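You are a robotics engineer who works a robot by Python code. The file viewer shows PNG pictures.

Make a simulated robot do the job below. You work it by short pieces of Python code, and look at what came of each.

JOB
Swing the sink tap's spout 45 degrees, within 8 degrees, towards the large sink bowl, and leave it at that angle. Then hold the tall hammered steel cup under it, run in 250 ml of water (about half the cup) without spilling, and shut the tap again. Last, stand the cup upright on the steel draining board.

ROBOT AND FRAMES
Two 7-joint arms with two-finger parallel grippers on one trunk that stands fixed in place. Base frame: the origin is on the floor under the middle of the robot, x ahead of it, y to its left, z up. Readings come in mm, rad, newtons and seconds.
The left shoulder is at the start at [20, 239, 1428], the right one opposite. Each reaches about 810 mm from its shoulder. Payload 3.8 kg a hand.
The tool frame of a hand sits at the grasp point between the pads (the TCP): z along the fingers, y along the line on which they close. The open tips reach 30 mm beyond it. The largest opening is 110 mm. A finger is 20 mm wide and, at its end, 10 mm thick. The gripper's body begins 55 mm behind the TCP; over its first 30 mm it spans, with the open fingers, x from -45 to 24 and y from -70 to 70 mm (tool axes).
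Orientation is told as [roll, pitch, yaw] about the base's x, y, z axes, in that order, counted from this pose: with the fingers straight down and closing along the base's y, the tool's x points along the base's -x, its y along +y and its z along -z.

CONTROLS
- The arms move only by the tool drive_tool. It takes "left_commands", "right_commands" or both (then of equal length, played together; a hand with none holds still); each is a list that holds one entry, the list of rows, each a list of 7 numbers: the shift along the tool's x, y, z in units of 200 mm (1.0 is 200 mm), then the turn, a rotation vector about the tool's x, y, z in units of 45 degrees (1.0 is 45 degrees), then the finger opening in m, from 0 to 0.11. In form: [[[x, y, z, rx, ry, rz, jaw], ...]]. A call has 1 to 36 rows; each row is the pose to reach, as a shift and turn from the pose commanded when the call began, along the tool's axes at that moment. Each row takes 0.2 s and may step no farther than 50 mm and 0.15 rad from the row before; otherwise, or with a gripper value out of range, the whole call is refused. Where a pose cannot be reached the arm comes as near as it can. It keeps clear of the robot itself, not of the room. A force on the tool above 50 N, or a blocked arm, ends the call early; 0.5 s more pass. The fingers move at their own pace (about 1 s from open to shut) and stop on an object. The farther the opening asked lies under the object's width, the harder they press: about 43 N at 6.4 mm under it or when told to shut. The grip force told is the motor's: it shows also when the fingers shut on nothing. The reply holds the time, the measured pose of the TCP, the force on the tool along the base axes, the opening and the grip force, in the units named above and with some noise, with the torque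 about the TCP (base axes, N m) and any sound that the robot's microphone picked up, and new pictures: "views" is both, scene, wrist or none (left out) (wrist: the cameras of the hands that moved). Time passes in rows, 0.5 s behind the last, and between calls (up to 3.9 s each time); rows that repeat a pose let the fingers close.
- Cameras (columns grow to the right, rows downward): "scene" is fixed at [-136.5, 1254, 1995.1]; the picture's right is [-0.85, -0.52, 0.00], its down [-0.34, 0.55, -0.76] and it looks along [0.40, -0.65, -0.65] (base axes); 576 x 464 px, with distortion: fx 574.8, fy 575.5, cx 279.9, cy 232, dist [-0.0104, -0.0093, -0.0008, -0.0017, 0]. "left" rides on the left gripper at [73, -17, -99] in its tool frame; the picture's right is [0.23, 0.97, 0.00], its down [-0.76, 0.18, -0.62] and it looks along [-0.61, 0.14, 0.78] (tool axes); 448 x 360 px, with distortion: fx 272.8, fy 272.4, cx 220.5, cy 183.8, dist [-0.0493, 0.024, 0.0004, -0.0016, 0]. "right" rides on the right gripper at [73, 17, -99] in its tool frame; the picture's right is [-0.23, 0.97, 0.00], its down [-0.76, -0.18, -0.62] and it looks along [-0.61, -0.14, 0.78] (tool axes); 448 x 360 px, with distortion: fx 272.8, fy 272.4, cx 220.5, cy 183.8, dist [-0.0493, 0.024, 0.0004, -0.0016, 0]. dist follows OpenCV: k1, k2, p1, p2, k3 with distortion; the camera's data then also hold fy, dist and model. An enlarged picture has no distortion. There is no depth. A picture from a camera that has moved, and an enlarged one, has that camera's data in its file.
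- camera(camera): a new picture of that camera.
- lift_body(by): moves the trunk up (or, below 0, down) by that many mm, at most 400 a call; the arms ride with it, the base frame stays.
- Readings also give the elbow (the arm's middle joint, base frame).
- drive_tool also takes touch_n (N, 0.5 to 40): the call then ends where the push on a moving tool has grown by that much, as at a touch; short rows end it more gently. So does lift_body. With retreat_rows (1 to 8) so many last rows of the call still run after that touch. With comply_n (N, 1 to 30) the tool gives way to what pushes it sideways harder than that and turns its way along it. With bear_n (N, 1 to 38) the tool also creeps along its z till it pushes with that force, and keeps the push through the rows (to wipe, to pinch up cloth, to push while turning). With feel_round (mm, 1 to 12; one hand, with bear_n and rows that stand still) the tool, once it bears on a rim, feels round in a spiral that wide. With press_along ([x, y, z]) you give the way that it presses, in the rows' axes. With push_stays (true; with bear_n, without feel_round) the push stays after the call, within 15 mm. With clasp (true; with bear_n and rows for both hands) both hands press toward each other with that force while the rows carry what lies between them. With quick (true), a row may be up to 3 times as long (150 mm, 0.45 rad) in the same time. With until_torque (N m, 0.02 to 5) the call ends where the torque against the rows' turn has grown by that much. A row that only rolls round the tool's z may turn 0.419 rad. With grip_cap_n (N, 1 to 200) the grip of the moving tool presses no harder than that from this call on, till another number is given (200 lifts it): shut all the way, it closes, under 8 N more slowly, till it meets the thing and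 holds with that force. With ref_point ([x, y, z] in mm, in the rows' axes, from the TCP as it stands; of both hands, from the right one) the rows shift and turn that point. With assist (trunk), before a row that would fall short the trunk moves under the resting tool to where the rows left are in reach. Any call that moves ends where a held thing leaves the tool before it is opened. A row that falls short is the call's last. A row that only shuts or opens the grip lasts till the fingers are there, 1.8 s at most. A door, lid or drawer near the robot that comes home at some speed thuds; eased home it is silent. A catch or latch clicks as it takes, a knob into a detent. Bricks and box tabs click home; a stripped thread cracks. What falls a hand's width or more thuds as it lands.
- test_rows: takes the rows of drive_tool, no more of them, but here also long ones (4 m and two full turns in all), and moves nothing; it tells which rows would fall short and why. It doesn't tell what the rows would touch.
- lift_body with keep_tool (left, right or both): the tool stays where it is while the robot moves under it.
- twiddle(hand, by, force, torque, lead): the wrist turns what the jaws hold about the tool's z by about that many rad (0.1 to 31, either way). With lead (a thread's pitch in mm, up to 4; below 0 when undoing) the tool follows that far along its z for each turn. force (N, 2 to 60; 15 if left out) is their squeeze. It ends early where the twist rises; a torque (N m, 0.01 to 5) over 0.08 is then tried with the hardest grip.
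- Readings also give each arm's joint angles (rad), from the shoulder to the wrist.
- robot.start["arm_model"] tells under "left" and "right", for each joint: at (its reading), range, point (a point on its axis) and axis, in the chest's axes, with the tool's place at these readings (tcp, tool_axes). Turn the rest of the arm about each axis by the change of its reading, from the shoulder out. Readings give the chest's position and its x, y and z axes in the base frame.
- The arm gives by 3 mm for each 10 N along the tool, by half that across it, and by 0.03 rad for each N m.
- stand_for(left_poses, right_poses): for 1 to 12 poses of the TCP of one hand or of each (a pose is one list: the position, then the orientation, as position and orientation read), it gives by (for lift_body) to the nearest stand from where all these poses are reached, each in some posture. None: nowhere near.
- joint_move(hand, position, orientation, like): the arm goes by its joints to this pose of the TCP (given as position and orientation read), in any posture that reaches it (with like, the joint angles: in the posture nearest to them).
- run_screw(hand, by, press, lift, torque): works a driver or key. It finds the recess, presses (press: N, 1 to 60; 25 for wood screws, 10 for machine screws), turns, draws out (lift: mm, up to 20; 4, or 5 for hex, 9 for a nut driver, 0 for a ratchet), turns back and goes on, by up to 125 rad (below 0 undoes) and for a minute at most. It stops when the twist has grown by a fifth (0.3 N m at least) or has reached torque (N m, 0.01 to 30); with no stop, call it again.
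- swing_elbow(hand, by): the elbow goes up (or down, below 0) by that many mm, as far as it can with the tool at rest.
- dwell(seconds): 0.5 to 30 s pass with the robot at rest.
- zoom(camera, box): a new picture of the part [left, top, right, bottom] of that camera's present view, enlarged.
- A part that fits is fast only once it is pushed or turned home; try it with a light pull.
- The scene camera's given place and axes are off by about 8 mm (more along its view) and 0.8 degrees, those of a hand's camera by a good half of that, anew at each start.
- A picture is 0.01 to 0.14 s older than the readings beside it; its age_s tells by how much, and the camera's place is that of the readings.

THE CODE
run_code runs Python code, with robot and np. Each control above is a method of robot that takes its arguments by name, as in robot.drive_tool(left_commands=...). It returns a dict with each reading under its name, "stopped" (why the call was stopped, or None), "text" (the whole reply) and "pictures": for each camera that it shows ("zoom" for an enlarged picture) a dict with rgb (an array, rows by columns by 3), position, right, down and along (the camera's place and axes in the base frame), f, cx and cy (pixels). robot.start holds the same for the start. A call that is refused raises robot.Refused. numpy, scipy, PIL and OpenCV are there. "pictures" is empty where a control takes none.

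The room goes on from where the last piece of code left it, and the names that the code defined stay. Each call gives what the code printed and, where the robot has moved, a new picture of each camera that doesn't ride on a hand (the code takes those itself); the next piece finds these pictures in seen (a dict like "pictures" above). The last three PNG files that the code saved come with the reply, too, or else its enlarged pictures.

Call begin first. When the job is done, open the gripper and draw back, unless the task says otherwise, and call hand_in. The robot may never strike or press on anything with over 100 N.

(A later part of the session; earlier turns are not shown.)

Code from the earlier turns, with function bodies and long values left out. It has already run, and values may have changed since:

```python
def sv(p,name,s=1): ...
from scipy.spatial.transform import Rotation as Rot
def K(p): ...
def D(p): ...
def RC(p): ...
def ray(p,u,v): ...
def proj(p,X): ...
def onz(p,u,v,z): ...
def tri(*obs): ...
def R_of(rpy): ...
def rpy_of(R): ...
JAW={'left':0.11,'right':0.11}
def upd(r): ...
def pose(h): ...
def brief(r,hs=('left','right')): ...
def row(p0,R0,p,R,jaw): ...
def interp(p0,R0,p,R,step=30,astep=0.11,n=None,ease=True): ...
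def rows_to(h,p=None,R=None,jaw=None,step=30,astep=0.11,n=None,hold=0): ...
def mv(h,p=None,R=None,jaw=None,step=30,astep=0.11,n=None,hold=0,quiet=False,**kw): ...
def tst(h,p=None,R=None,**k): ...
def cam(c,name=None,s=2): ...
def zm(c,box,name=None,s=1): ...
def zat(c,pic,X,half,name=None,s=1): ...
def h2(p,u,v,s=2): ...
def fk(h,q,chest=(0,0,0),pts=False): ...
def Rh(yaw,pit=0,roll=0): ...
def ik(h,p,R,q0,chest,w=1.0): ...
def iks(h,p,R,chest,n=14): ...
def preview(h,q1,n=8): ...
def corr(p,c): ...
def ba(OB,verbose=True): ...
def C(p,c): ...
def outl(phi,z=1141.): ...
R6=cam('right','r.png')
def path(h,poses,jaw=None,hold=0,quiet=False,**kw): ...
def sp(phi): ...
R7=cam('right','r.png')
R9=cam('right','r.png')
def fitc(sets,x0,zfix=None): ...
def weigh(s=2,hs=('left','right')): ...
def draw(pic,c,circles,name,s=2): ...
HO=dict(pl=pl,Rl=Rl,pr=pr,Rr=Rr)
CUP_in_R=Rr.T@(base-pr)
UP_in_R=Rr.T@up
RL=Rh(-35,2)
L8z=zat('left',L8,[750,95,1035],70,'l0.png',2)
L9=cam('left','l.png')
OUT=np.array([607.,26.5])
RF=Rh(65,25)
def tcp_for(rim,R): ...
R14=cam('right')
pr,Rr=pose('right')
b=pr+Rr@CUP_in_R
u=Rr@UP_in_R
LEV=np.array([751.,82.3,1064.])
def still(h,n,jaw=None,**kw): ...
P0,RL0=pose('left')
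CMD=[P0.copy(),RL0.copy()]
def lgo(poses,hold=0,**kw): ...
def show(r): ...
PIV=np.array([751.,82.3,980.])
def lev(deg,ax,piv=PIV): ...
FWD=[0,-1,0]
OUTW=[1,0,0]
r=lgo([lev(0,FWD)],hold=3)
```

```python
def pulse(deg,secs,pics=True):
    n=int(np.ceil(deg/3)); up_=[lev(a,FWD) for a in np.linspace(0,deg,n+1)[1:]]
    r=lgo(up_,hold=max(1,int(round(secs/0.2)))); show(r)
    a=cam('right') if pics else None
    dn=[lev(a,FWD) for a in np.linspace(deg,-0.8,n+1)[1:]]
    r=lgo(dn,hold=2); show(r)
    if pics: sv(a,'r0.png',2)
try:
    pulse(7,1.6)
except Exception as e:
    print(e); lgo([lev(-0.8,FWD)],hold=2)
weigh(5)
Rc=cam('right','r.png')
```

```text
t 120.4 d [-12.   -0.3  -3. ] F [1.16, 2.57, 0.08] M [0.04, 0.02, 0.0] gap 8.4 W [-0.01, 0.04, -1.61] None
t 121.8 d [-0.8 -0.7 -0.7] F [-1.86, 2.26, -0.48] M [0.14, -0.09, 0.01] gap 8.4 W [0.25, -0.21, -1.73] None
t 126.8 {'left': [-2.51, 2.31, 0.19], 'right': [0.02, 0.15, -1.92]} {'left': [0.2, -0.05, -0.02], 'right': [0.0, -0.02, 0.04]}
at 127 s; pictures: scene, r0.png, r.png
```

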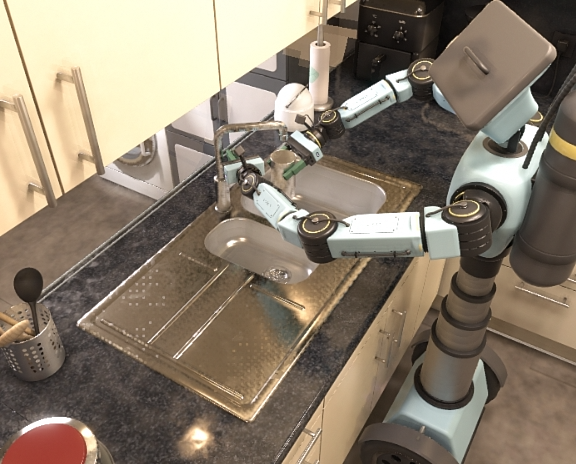

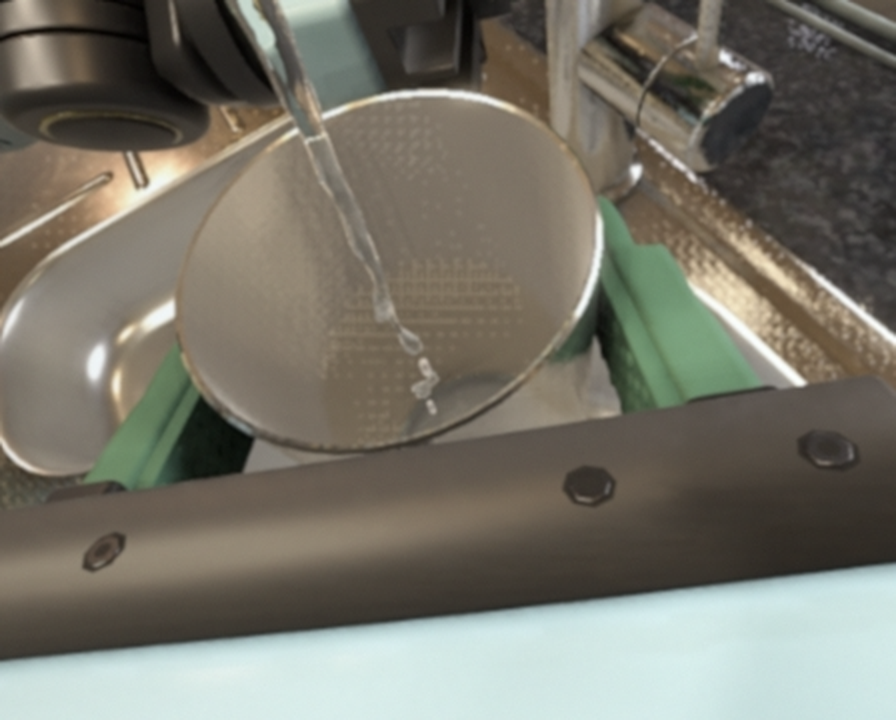

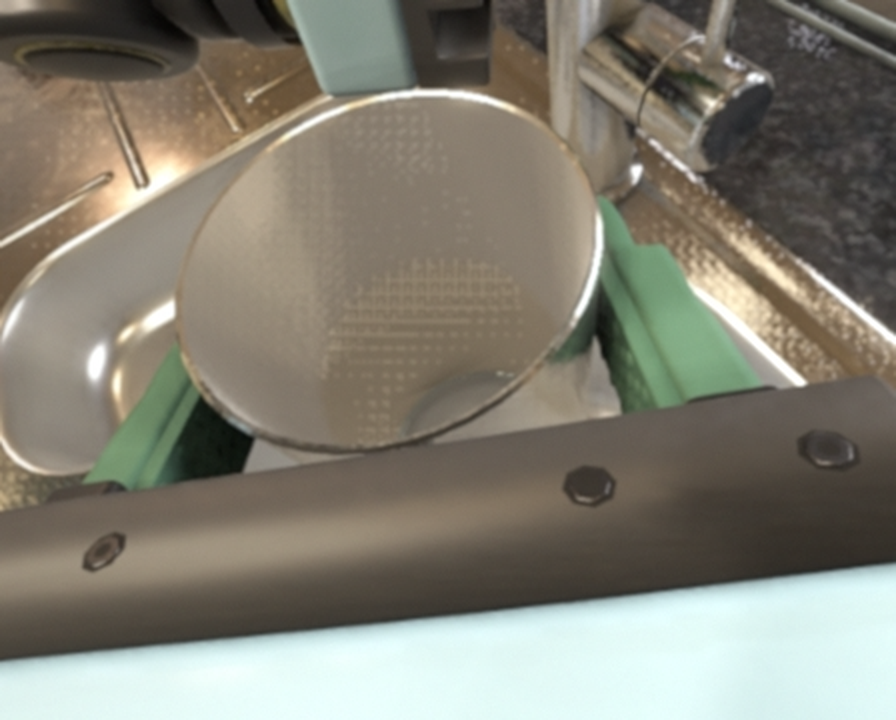

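```python
try:
    pulse(7,6.4)
except Exception as e:
    print(e); lgo([lev(-0.8,FWD)],hold=2)
weigh(8)
Rd=cam('right','r.png')
```

```text
t 133.9 d [-10.8  -0.7  -2.6] F [2.42, 2.43, 0.11] M [0.06, -0.13, 0.05] gap 8.4 W [0.0, 0.02, -2.12] None
t 135.4 d [-1.2 -1.  -0.8] F [-0.51, 1.32, 0.15] M [0.14, -0.13, -0.03] gap 8.4 W [0.41, -0.47, -2.11] None
t 143.4 {'left': [-0.9, 0.22, 0.0], 'right': [-0.02, 0.02, -2.56]} {'left': [0.17, -0.06, -0.01], 'right': [0.02, 0.01, -0.01]}
at 143 s; pictures: scene, r0.png, r.png
```

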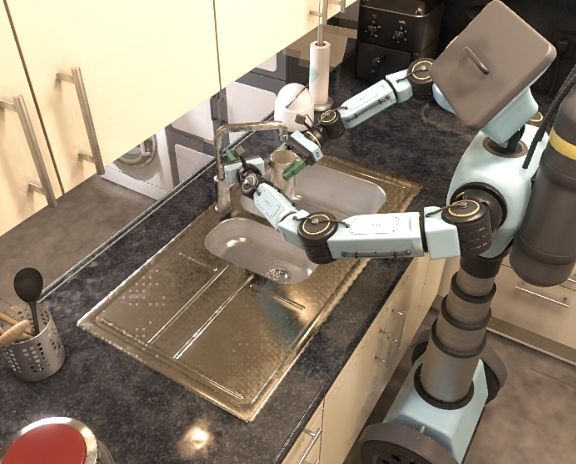

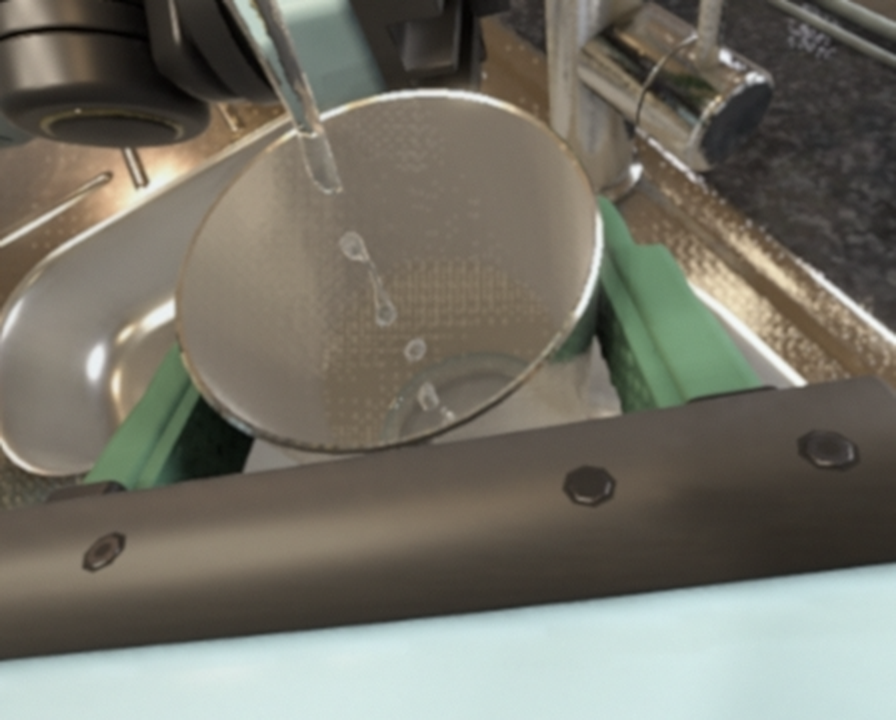

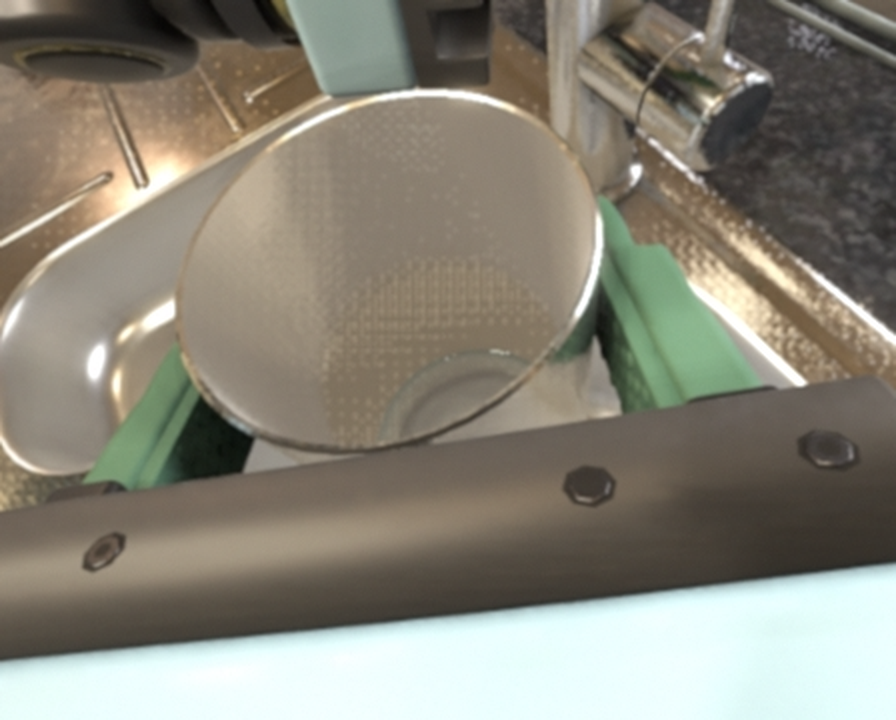

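```python
W0=1.59
def ml(r): return (-r['right_mean force'][2]-W0)/9.81*1000
for i in range(2):
    try:
        pulse(7,6.4 if i==0 else 5.6)
    except Exception as e:
        print(e); lgo([lev(-0.8,FWD)],hold=2); break
    v=ml(weigh(8)); print('ml',v)
    if v>190: break
Re=cam('right','r.png')
Rez=zm('right',[140,110,310,240],'rz.png',2)
```

```text
t 150.5 d [-9.   0.1 -3.1] F [1.7, 1.11, 0.12] M [0.04, -0.06, 0.04] gap 8.4 W [0.0, -0.17, -2.81] None
t 152.0 d [-1.3  1.1  0.1] F [-0.78, 2.83, -0.17] M [0.18, -0.08, 0.03] gap 8.4 W [0.22, -0.11, -3.38] None
t 160.0 {'left': [-1.01, 2.53, 0.05], 'right': [-0.04, -0.04, -3.26]} {'left': [0.16, -0.15, 0.05], 'right': [-0.01, 0.01, -0.04]}
ml 170.2344546381243
t 166.3 d [-10.   -0.7  -2.6] F [2.39, 2.59, 0.07] M [0.06, -0.12, 0.04] gap 8.4 W [-0.01, -0.11, -3.5] None
t 167.8 d [-1.4 -0.5  0.1] F [-2.04, 2.31, 0.13] M [0.14, -0.02, -0.02] gap 8.4 W [0.33, 0.05, -3.67] None
t 175.8 {'left': [-2.15, 2.35, -0.01], 'right': [-0.02, 0.04, -3.81]} {'left': [0.17, -0.07, 0.05], 'right': [0.0, -0.02, -0.01]}
ml 226.2996941896024
at 176 s; pictures: scene, r0.png, r.png, rz.png
```

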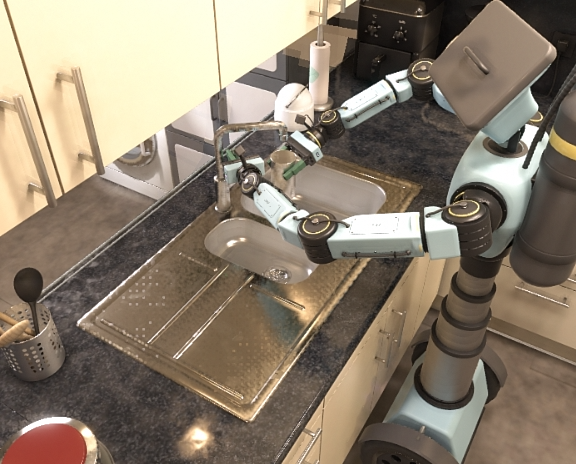

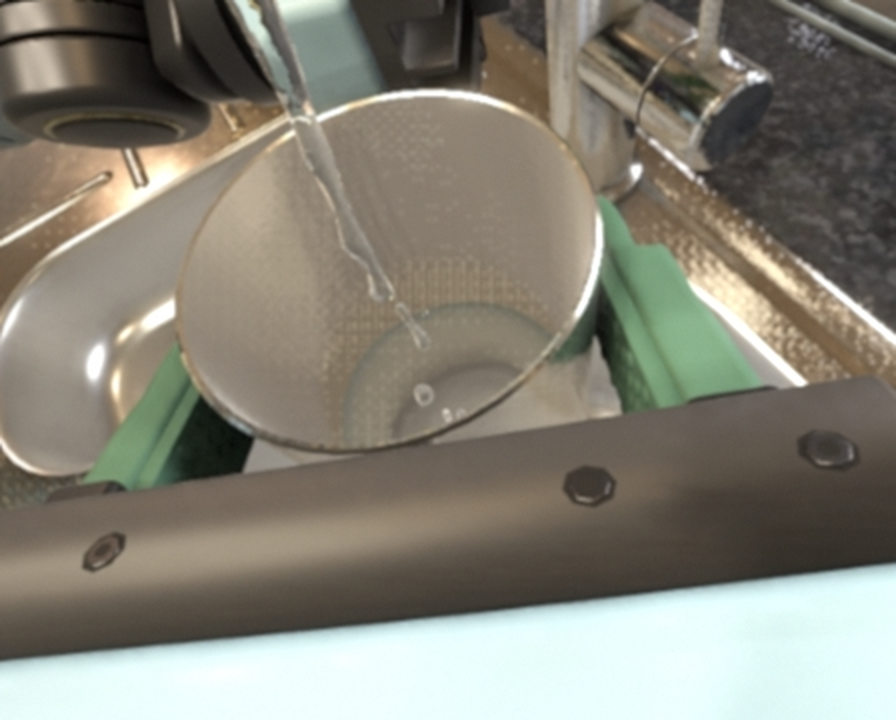

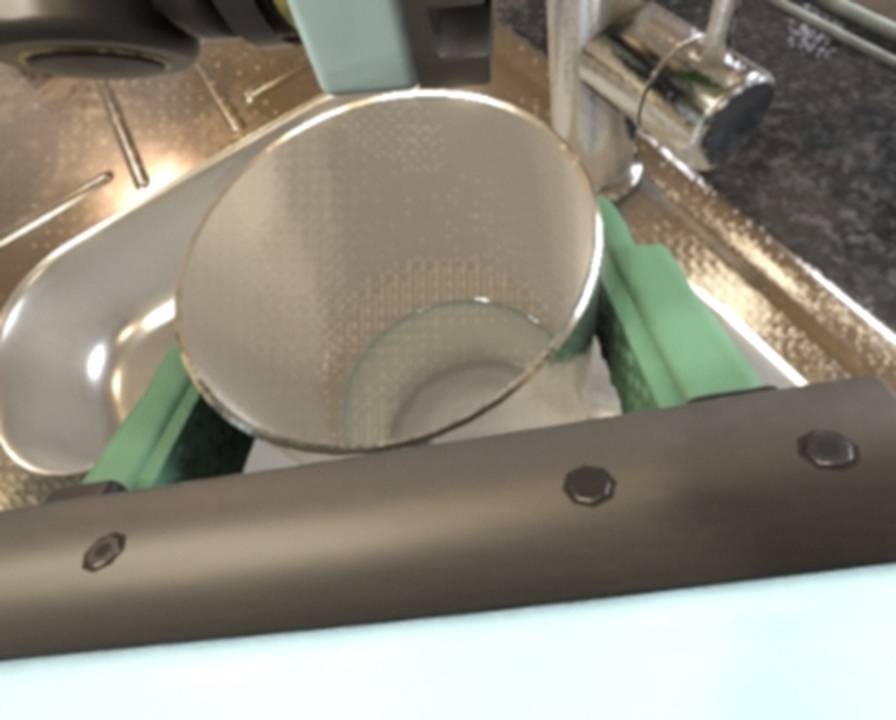

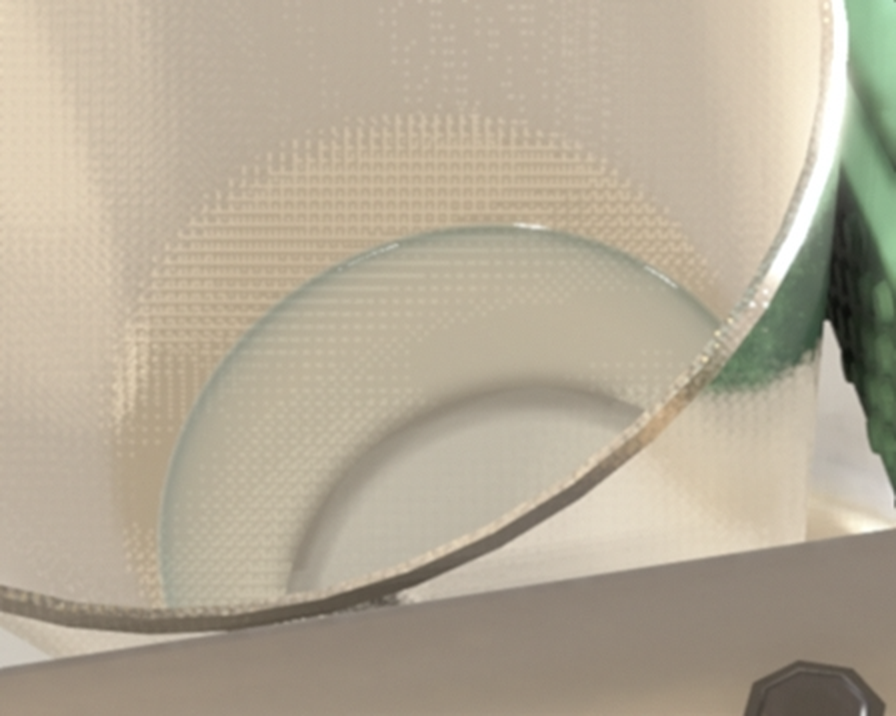

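```python
print('ml',ml(weigh(20)))
Rf=cam('right'); Rfz=zm('right',[140,110,310,240])
pc=C(Rf,'right'); pz=C(Rfz,'right')
pr,Rr=pose('right'); b=pr+Rr@CUP_in_R
rimpts=[(430,91),(300,122),(200,225),(177,310),(215,405),(340,450),(480,410),(570,325),(602,225),(560,138)]
x,res=fitc([(pc,2,rimpts)],[607,26,1069,38],zfix=b[2]+137); print('rim',x,res,b)
wl=[(500,226),(400,243),(300,290),(215,372),(170,470),(163,560),(600,243),(700,303)]
for z in range(984,1004,3):
    P=np.array([onz(*h2(pz,u,v),z) for u,v in wl]); rr=np.hypot(P[:,0]-x[0],P[:,1]-x[1]); print(z,round(z-b[2],1),rr.round(1))
bl=[(490,380),(440,394),(412,428)]
for z in (933,936,939):
    P=np.array([onz(*h2(pc,u,v),z) for u,v in bl]); print(z,np.hypot(P[:,0]-x[0],P[:,1]-x[1]).round(1))
```

```text
t 195.8 {'left': [-2.18, 2.32, 0.04], 'right': [0.01, 0.0, -3.84]} {'left': [0.19, -0.07, 0.04], 'right': [-0.02, 0.04, 0.0]}
ml 229.3577981651376
rim [ 606.9   27.2 1069.    38.2] [-0.4  0.8 -0.5 -0.2  0.3  0.1 -0.2 -0.1  0.4 -0.2] [608.77943148  25.88272194 931.39962523]
984 52.6 [41.1 41.  41.1 40.8 39.8 38.5 40.5 39.3]
987 55.6 [39.2 38.9 39.  38.9 38.2 37.3 38.9 38.1]
990 58.6 [37.3 36.8 36.9 37.  36.7 36.2 37.3 37. ]
993 61.6 [35.4 34.8 34.8 35.1 35.2 35.1 35.7 36. ]
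996 64.6 [33.5 32.7 32.7 33.3 33.7 34.  34.2 35. ]
999 67.6 [31.7 30.6 30.7 31.5 32.3 33.1 32.7 34. ]
1002 70.6 [29.8 28.6 28.6 29.7 30.9 32.1 31.3 33.1]
933 [33.9 33.8 32.5]
936 [32.6 32.3 31.2]
939 [31.2 30.8 30. ]
at 196 s; pictures: scene, 157_zoom.png
```

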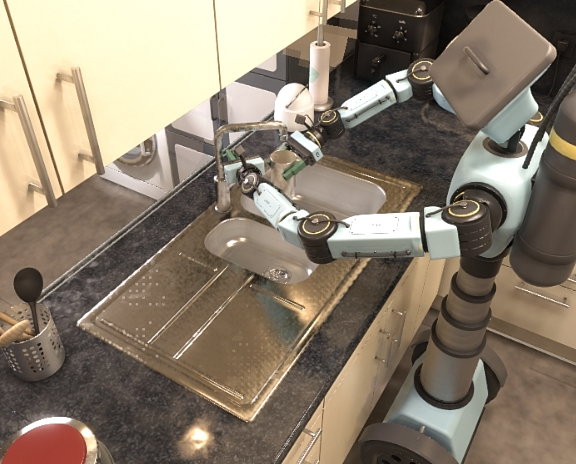

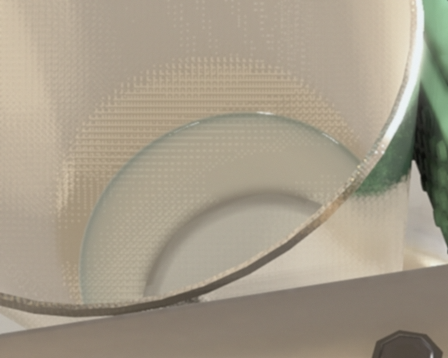

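```python
try:
    pulse(7,1.4)
except Exception as e:
    print(e); lgo([lev(-0.8,FWD)],hold=2)
print('ml',ml(weigh(15)))
Rg_=cam('right','r.png')
```

```text
t 197.9 d [-10.1  -0.2  -2.3] F [3.23, 2.39, 0.19] M [0.13, -0.14, 0.1] gap 8.4 W [-0.06, -0.17, -4.06] None
t 199.4 d [-0.4 -0.8 -0.6] F [-1.07, 2.29, -0.49] M [0.14, -0.08, 0.04] gap 8.4 W [0.01, -0.16, -3.96] None
t 214.4 {'left': [-1.35, 2.36, 0.04], 'right': [0.05, 0.01, -4.07]} {'left': [0.17, -0.07, 0.02], 'right': [0.02, 0.03, 0.04]}
ml 252.80326197757392
at 214 s; pictures: scene, r0.png, r.png
```

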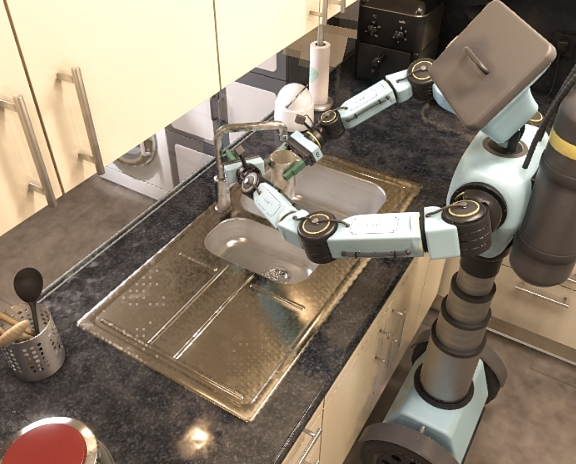

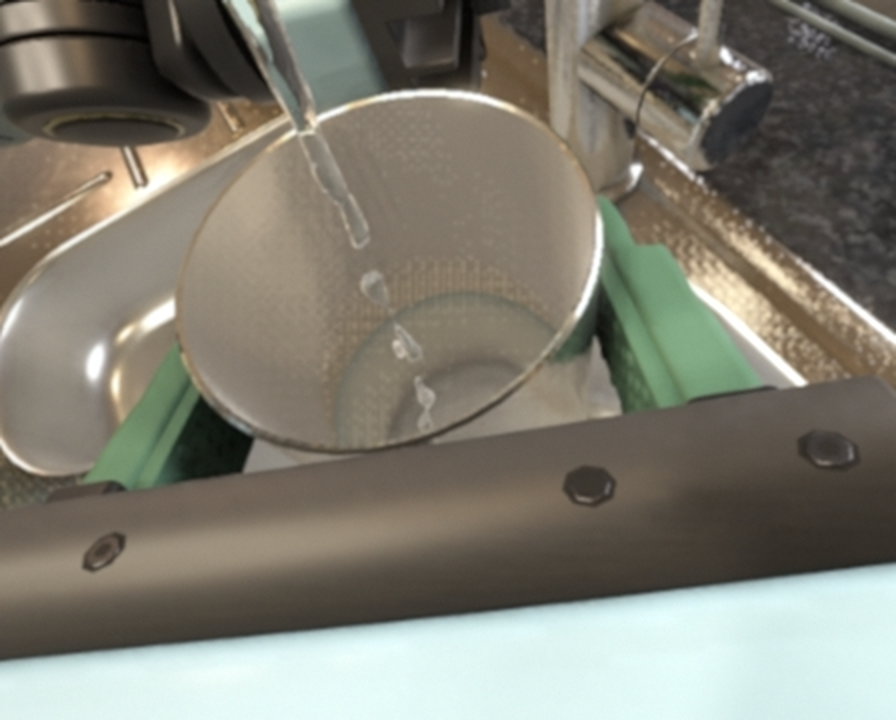

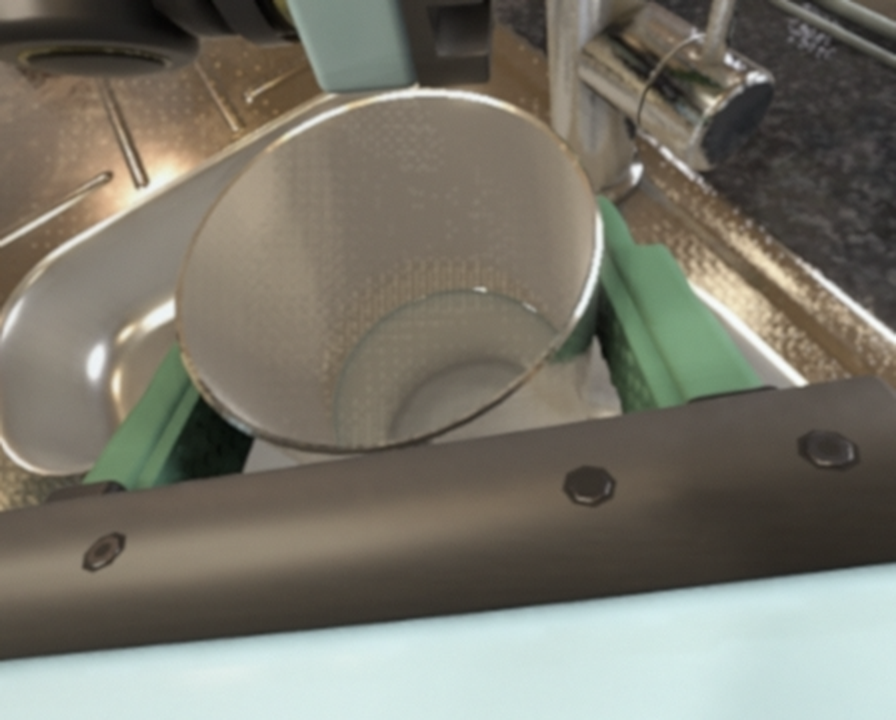

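```python
def levo(a,dy): 
    p,R=lev(a,FWD); return p+[0,dy,0],R
r=lgo([levo(-1.2,0.4),levo(-1.7,0.7)],hold=5,touch_n=7); show(r)
weigh(1.5)
Rh_=cam('right','r.png')
```

```text
t 216.0 d [-0.3 -0.8 -0.5] F [-4.08, 2.19, 0.01] M [0.18, -0.19, -0.05] gap 8.5 W [0.27, -0.1, -4.07] None
t 217.5 {'left': [-4.17, 2.19, 0.09], 'right': [0.19, -0.17, -4.1]} {'left': [0.2, -0.17, -0.02], 'right': [-0.01, -0.01, -0.01]}
at 218 s; pictures: scene, r.png
```

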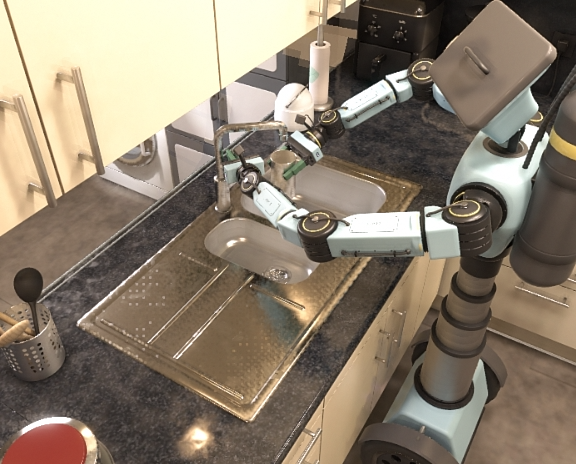

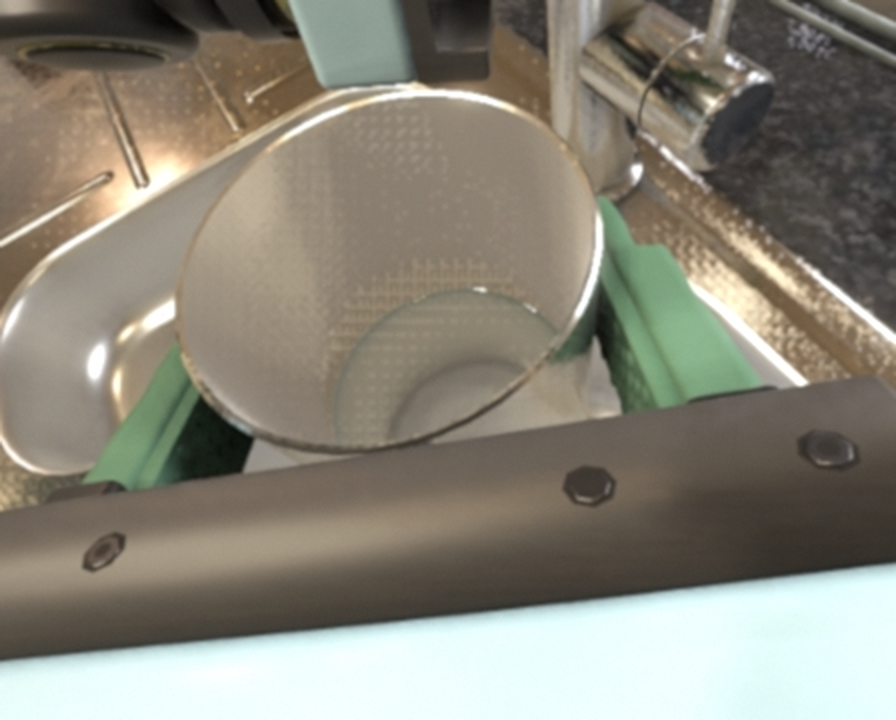

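```python
r=still('left',4,jaw=0.026); show(r)
L11=cam('left','l0.png')
p,R=pose('left')
r=mv('left',p-R[:,2]*90,R,step=12,touch_n=5)
L12=cam('left','l.png')
print('lever tip now expected',proj(C(L12,'left'),[751.3,82.2,1078.3])*2,'(before: pred/seen)',proj(C(L9,'left'),[751.3,82.2,1078.3])*2,(451,160))
print('ml',ml(weigh(8)))
Ri=cam('right','r.png')
```

```text
t 219.1 d [ 0.  -0.8 -0.6] F [-0.35, 0.18, 0.23] M [0.01, 0.02, 0.0] gap 26.4 W [0.01, 0.02, -4.47] None
left [665.2, 143.0, 1069.3] [ 12.9  86.1 157.6] F [-0.2, 0.0, 0.3] M [-0.04, 0.0, 0.01] gap 26.4 g 0.1 elb [263.1, 418.4, 1090.3] q [1.101, 0.682, -1.206, 1.436, 0.412, -0.096, -2.33]
t 223.1 stopped None chest [0.8, 0.6, 1203.9]
lever tip now expected [[451.35495987 148.71877848]] (before: pred/seen) [[455.03416514 164.94010153]] (451, 160)
t 231.1 {'left': [0.06, 0.0, -0.07], 'right': [0.08, 0.05, -4.17]} {'left': [-0.03, 0.01, 0.03], 'right': [-0.03, 0.01, -0.02]}
ml 262.99694189602445
at 231 s; pictures: scene, l0.png, l.png, r.png
```

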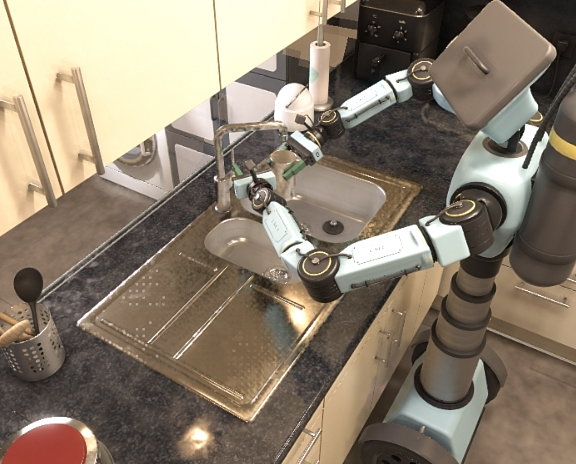

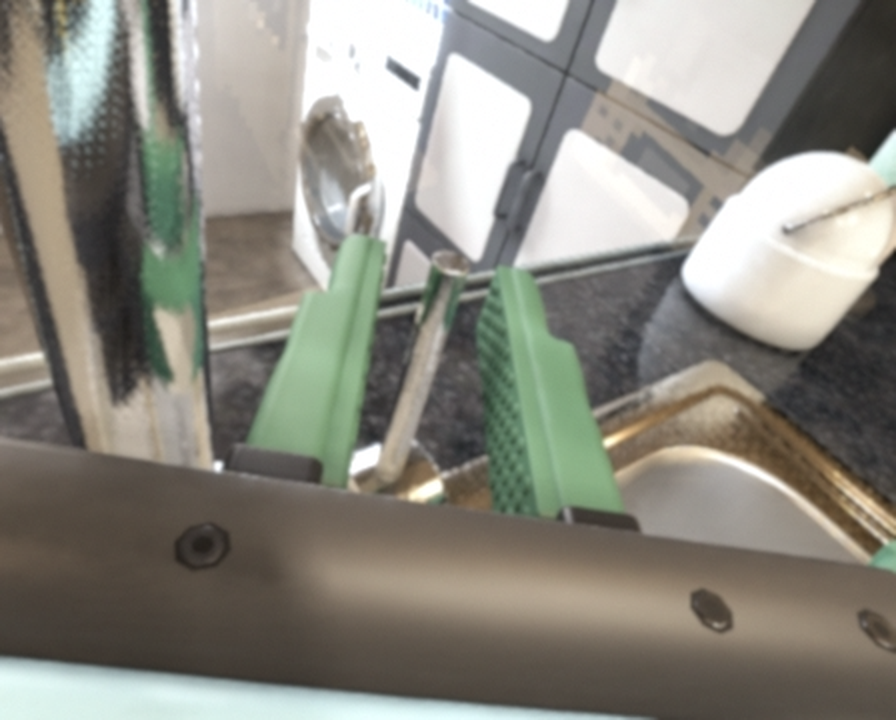

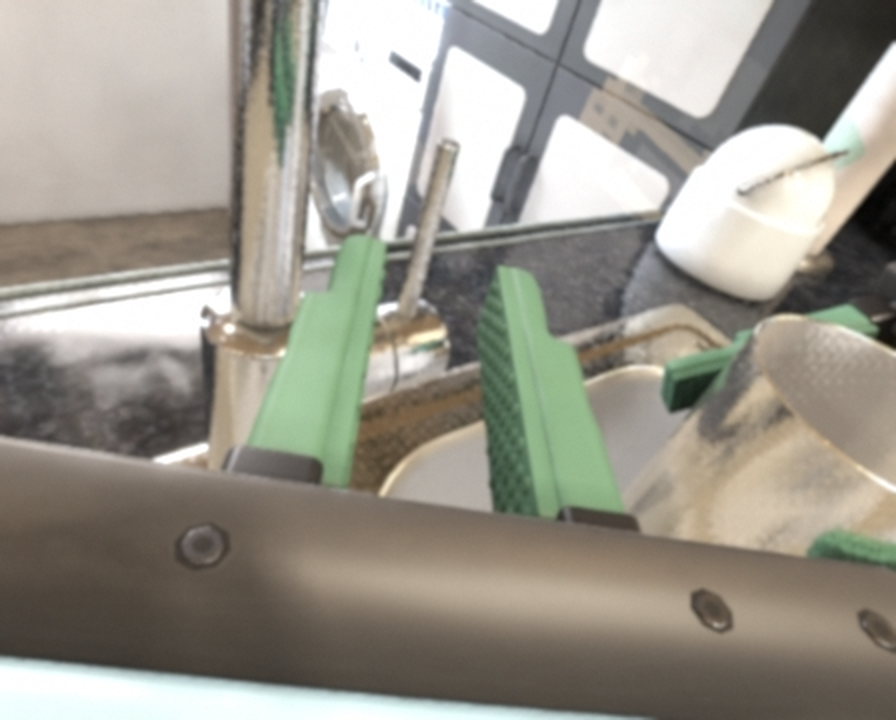

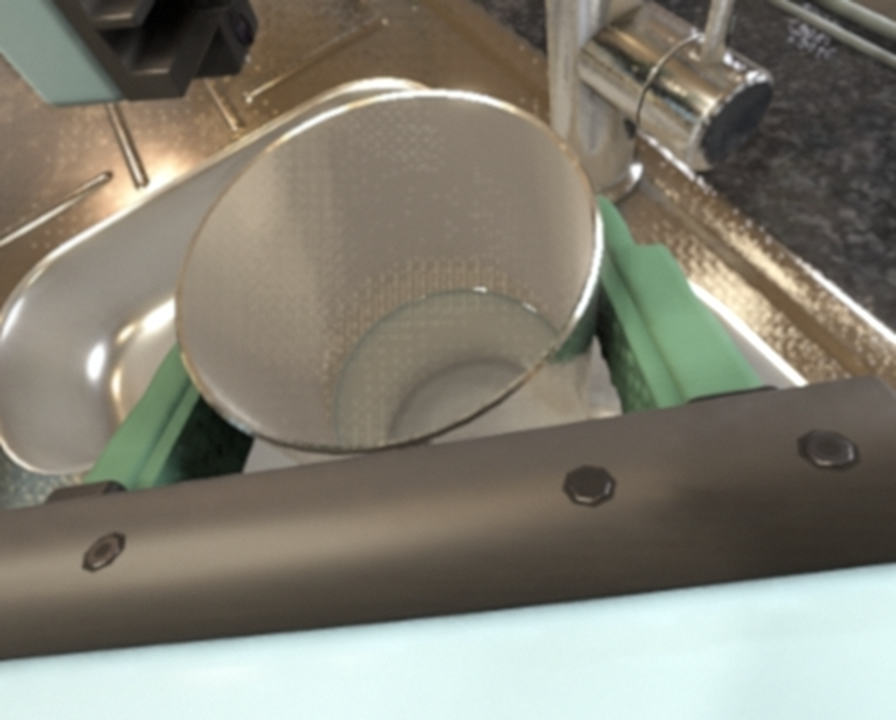

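```python
def smooth(h,p,R,n,**kw):
    p0,R0=pose(h); p=np.array(p,float); rv=Rot.from_matrix(R0.T@R).as_rotvec()
    ts=np.arange(1,n+1)/n; ts=0.5-0.5*np.cos(np.pi*ts)
    return path(h,[(p0+(p-p0)*t,R0@Rot.from_rotvec(rv*t).as_matrix()) for t in ts],**kw)
r=mv('left',[585,215,1070],RL,step=20)
tst('left',[441,185,1058],Rh(-90,15))
r=mv('left',[441,185,1058],Rh(-90,15),jaw=0.11,step=25,astep=0.09)
r=smooth('right',tcp_for([485,0,1072],RF),RF,14)
r=smooth('right',[441,50,1090],Rh(90,25),14)
pr,Rr=pose('right'); b=pr+Rr@CUP_in_R;u=Rr@UP_in_R; print(b,u)
L13=cam('left'); draw(L13,'left',[(b,36),(b+u*57,37),(b+u*137,38)],'l.png')
Rj=cam('right','r.png')
```

```text
left [583.3, 215.3, 1071.4] [  2.6  88.1 147.8] F [0.7, 0.6, 0.8] M [0.0, 0.01, -0.01] gap 26.4 g 0.1 elb [175.8, 491.1, 1077.9] q [0.827, 0.969, -0.976, 1.785, 0.314, -0.103, -2.279]
t 232.7 stopped None chest [0.6, 0.7, 1203.9]
every row is in reach
left [443.1, 186.0, 1057.6] [ 0.2 75.2 90.1] F [-1.1, 0.3, 0.0] M [0.03, -0.02, -0.02] gap 109.8 g 0.1 elb [199.6, 509.1, 1209.4] q [1.628, 1.07, -1.97, 1.698, -0.075, 0.904, -1.817]
t 235.2 stopped None chest [0.4, -0.3, 1209.8]
right [482.9, -1.2, 1045.7] [  -0.6   65.2 -115.7] F [-0.9, -0.2, -3.9] M [-0.02, -0.01, -0.01] gap 74.4 g 26.1 elb [295.6, -404.5, 1249.3] q [1.761, 0.62, -2.079, 1.908, 0.138, -0.099, -1.637]
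t 238.3 stopped None chest [0.4, -0.3, 1209.8]
right [440.9, 51.2, 1091.2] [ -0.3  64.7 -90.4] F [-0.1, -0.2, -4.0] M [-0.01, 0.01, 0.01] gap 74.4 g 26.6 elb [310.7, -363.1, 1290.7] q [1.901, 0.464, -2.128, 1.773, 0.148, 0.358, -1.656]
t 241.3 stopped None chest [1.2, 0.4, 1211.7]
[442.70783345  52.49500401 981.08288998] [-0.00629473  0.00794693  0.99994861]
at 241 s; pictures: scene, l.png, r.png
```

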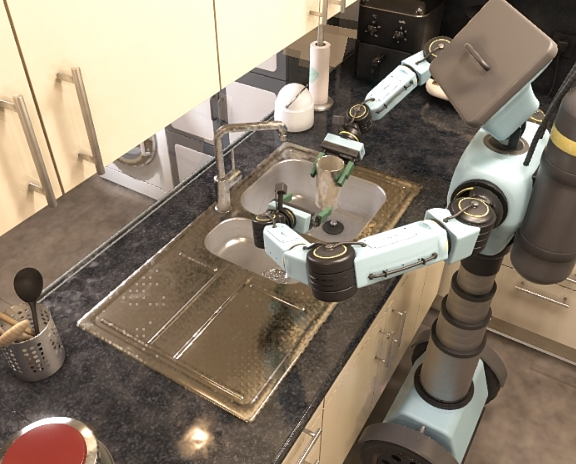

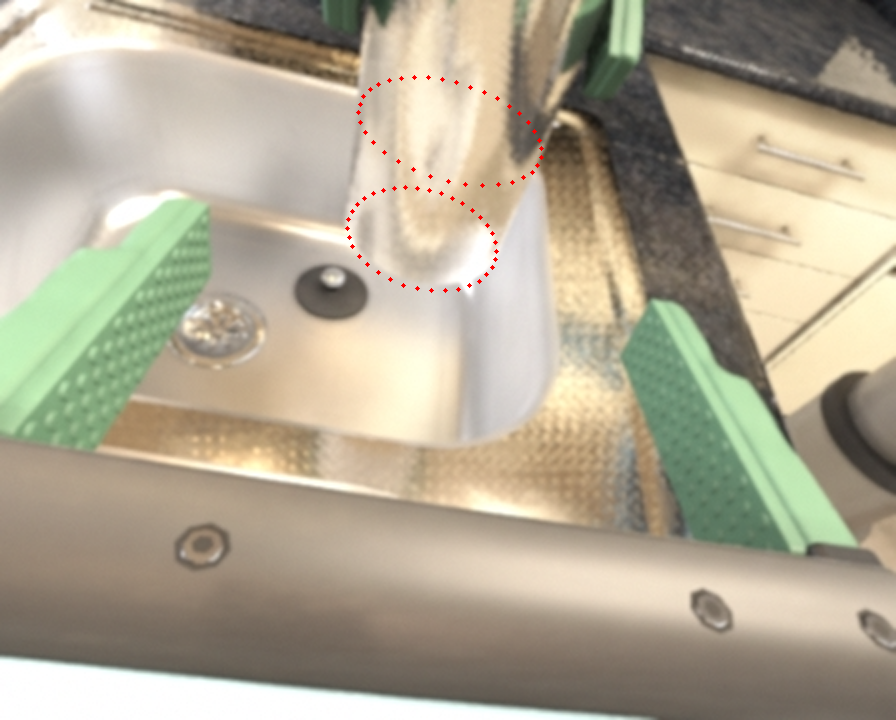

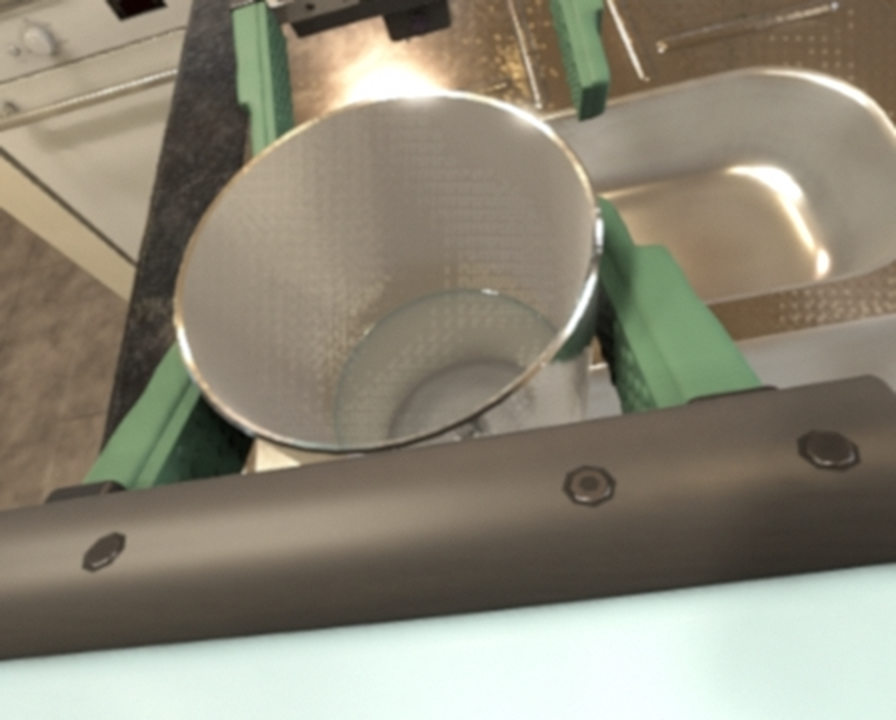

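```python
pr,Rr=pose('right')
Trel_p=HO['Rr'].T@(HO['pl']-HO['pr']); 
GL=pr+Rr@Trel_p; RLg=Rh(-90,15); print(GL)
r=mv('left',GL+[0,70,6],RLg,step=15)
r=mv('left',GL,RLg,step=12,touch_n=4)
if r['stopped'] is None:
    r=still('left',8,jaw=0.0,grip_cap_n=32); brief(r)
L14=cam('left','l.png')
zm('scene',[280,130,380,210],'z.png',1.5)
```

```text
[ 442.3070987    54.57769905 1038.36676025]
left [442.0, 123.5, 1042.9] [ 1.4 74.8 91.1] F [-0.5, -0.3, -0.2] M [-0.01, -0.02, 0.01] gap 109.8 g 0.0 elb [228.1, 484.8, 1202.8] q [1.564, 0.956, -1.93, 1.747, -0.073, 0.737, -1.812]
t 242.7 stopped None chest [1.5, 0.1, 1211.6]
left [441.7, 55.3, 1039.1] [-0.5 74.9 89.6] F [0.0, -0.2, 1.0] M [0.0, -0.02, -0.01] gap 109.8 g 0.0 elb [259.2, 452.8, 1191.4] q [1.501, 0.812, -1.88, 1.759, -0.075, 0.574, -1.799]
t 245.9 stopped None chest [1.0, -0.1, 1217.7]
left [441.3, 55.0, 1039.0] [-0.2 75.1 89.8] F [-0.4, -0.7, 0.5] M [0.01, 0.0, 0.0] gap 73.2 g 25.8 elb [259.2, 452.8, 1191.4] q [1.501, 0.812, -1.878, 1.759, -0.077, 0.572, -1.798]
right [441.4, 51.2, 1091.0] [ -0.1  64.8 -90.3] F [2.1, 0.0, -4.3] M [0.0, -0.07, 0.0] gap 74.4 g 26.9 elb [307.1, -362.5, 1296.3] q [1.881, 0.464, -2.124, 1.77, 0.145, 0.351, -1.669]
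t 248.8 stopped None chest [1.1, -0.1, 1217.7]
at 249 s; pictures: scene, l.png, z.png
```

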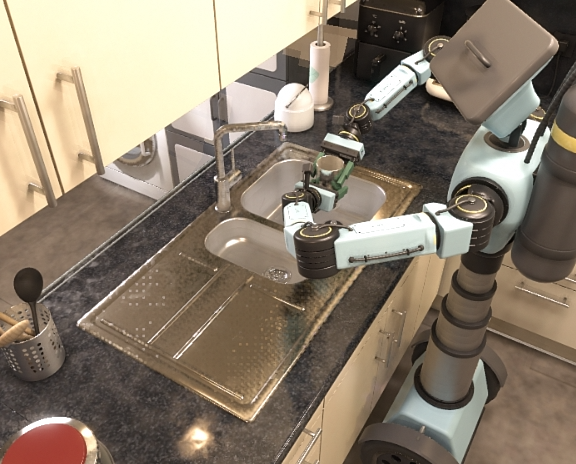

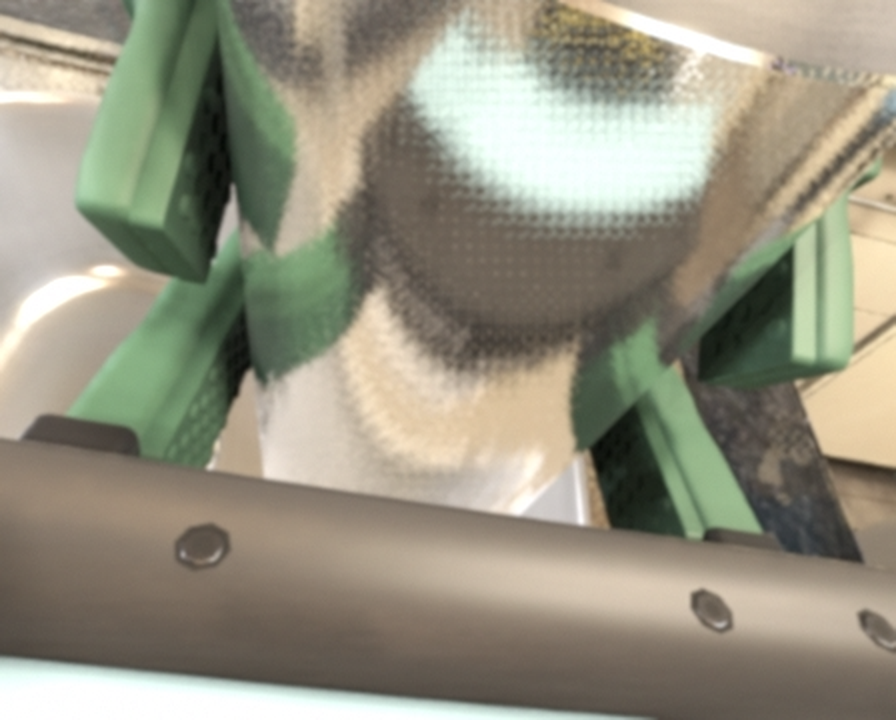

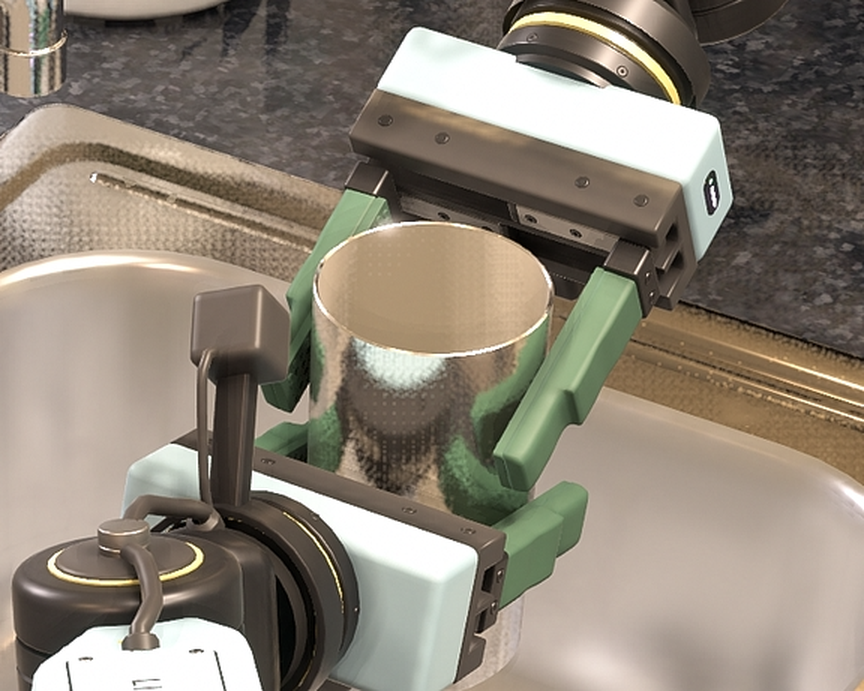

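```python
r=still('right',5,jaw=0.11); 
pr,Rr=pose('right')
r=mv('right',pr+[0,-110,35],Rr,step=15)
r=mv('right',[400,-150,1170],Rh(65,25),step=25)
r=smooth('left',[450,300,1045],Rh(-45,15),22)
weigh(2)
tst('left',[420,530,1010],Rh(5,15))
r=smooth('left',[420,530,1010],Rh(5,15),22)
weigh(2)
L15=cam('left','l.png')
Zb=zm('scene',[130,250,330,410]); draw(Zb,'scene',[([422,530,900],37)],'z.png',1.5)
```

```text
right [441.0, -58.8, 1125.6] [  0.2  64.7 -90.2] F [-0.6, 0.0, 0.4] M [0.03, -0.01, -0.06] gap 109.4 g 0.1 elb [256.1, -437.9, 1317.8] q [2.042, 0.737, -2.239, 1.852, 0.068, 0.565, -1.641]
t 252.4 stopped None chest [0.9, -0.3, 1218.0]
right [402.4, -149.0, 1169.8] [-1.000e-01  6.510e+01 -1.146e+02] F [0.9, 0.4, 0.7] M [-0.01, 0.03, 0.01] gap 109.4 g 0.1 elb [140.7, -518.9, 1339.1] q [2.522, 1.086, -2.571, 2.26, -0.3, 0.227, -1.107]
t 253.8 stopped None chest [0.4, -0.5, 1219.4]
left [448.5, 299.4, 1045.2] [-1.000e-01  7.510e+01  1.348e+02] F [-0.2, 0.2, -4.7] M [-0.02, -0.01, -0.01] gap 73.2 g 25.6 elb [72.3, 555.6, 1198.4] q [1.229, 1.496, -1.623, 2.04, 0.126, 0.211, -1.967]
t 258.5 stopped None chest [0.2, -0.4, 1219.4]
t 260.5 {'left': [0.12, -0.09, -4.05], 'right': [0.1, -0.06, -0.03]} {'left': [0.04, 0.0, 0.0], 'right': [-0.02, -0.02, -0.02]}
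every row is in reach
left [419.6, 528.7, 1009.6] [   0.4   75.  -174.5] F [-0.3, -0.1, -3.8] M [-0.03, 0.01, 0.03] gap 73.2 g 25.8 elb [-56.7, 528.5, 1103.6] q [-0.771, 1.079, 0.543, 2.004, 0.175, -0.283, -2.136]
t 266.8 stopped None chest [0.5, -0.2, 1220.1]
t 268.8 {'left': [-0.08, -0.02, -4.33], 'right': [-0.16, -0.03, 0.12]} {'left': [-0.03, 0.01, 0.04], 'right': [0.01, 0.01, -0.02]}
at 269 s; pictures: scene, l.png, z.png
```

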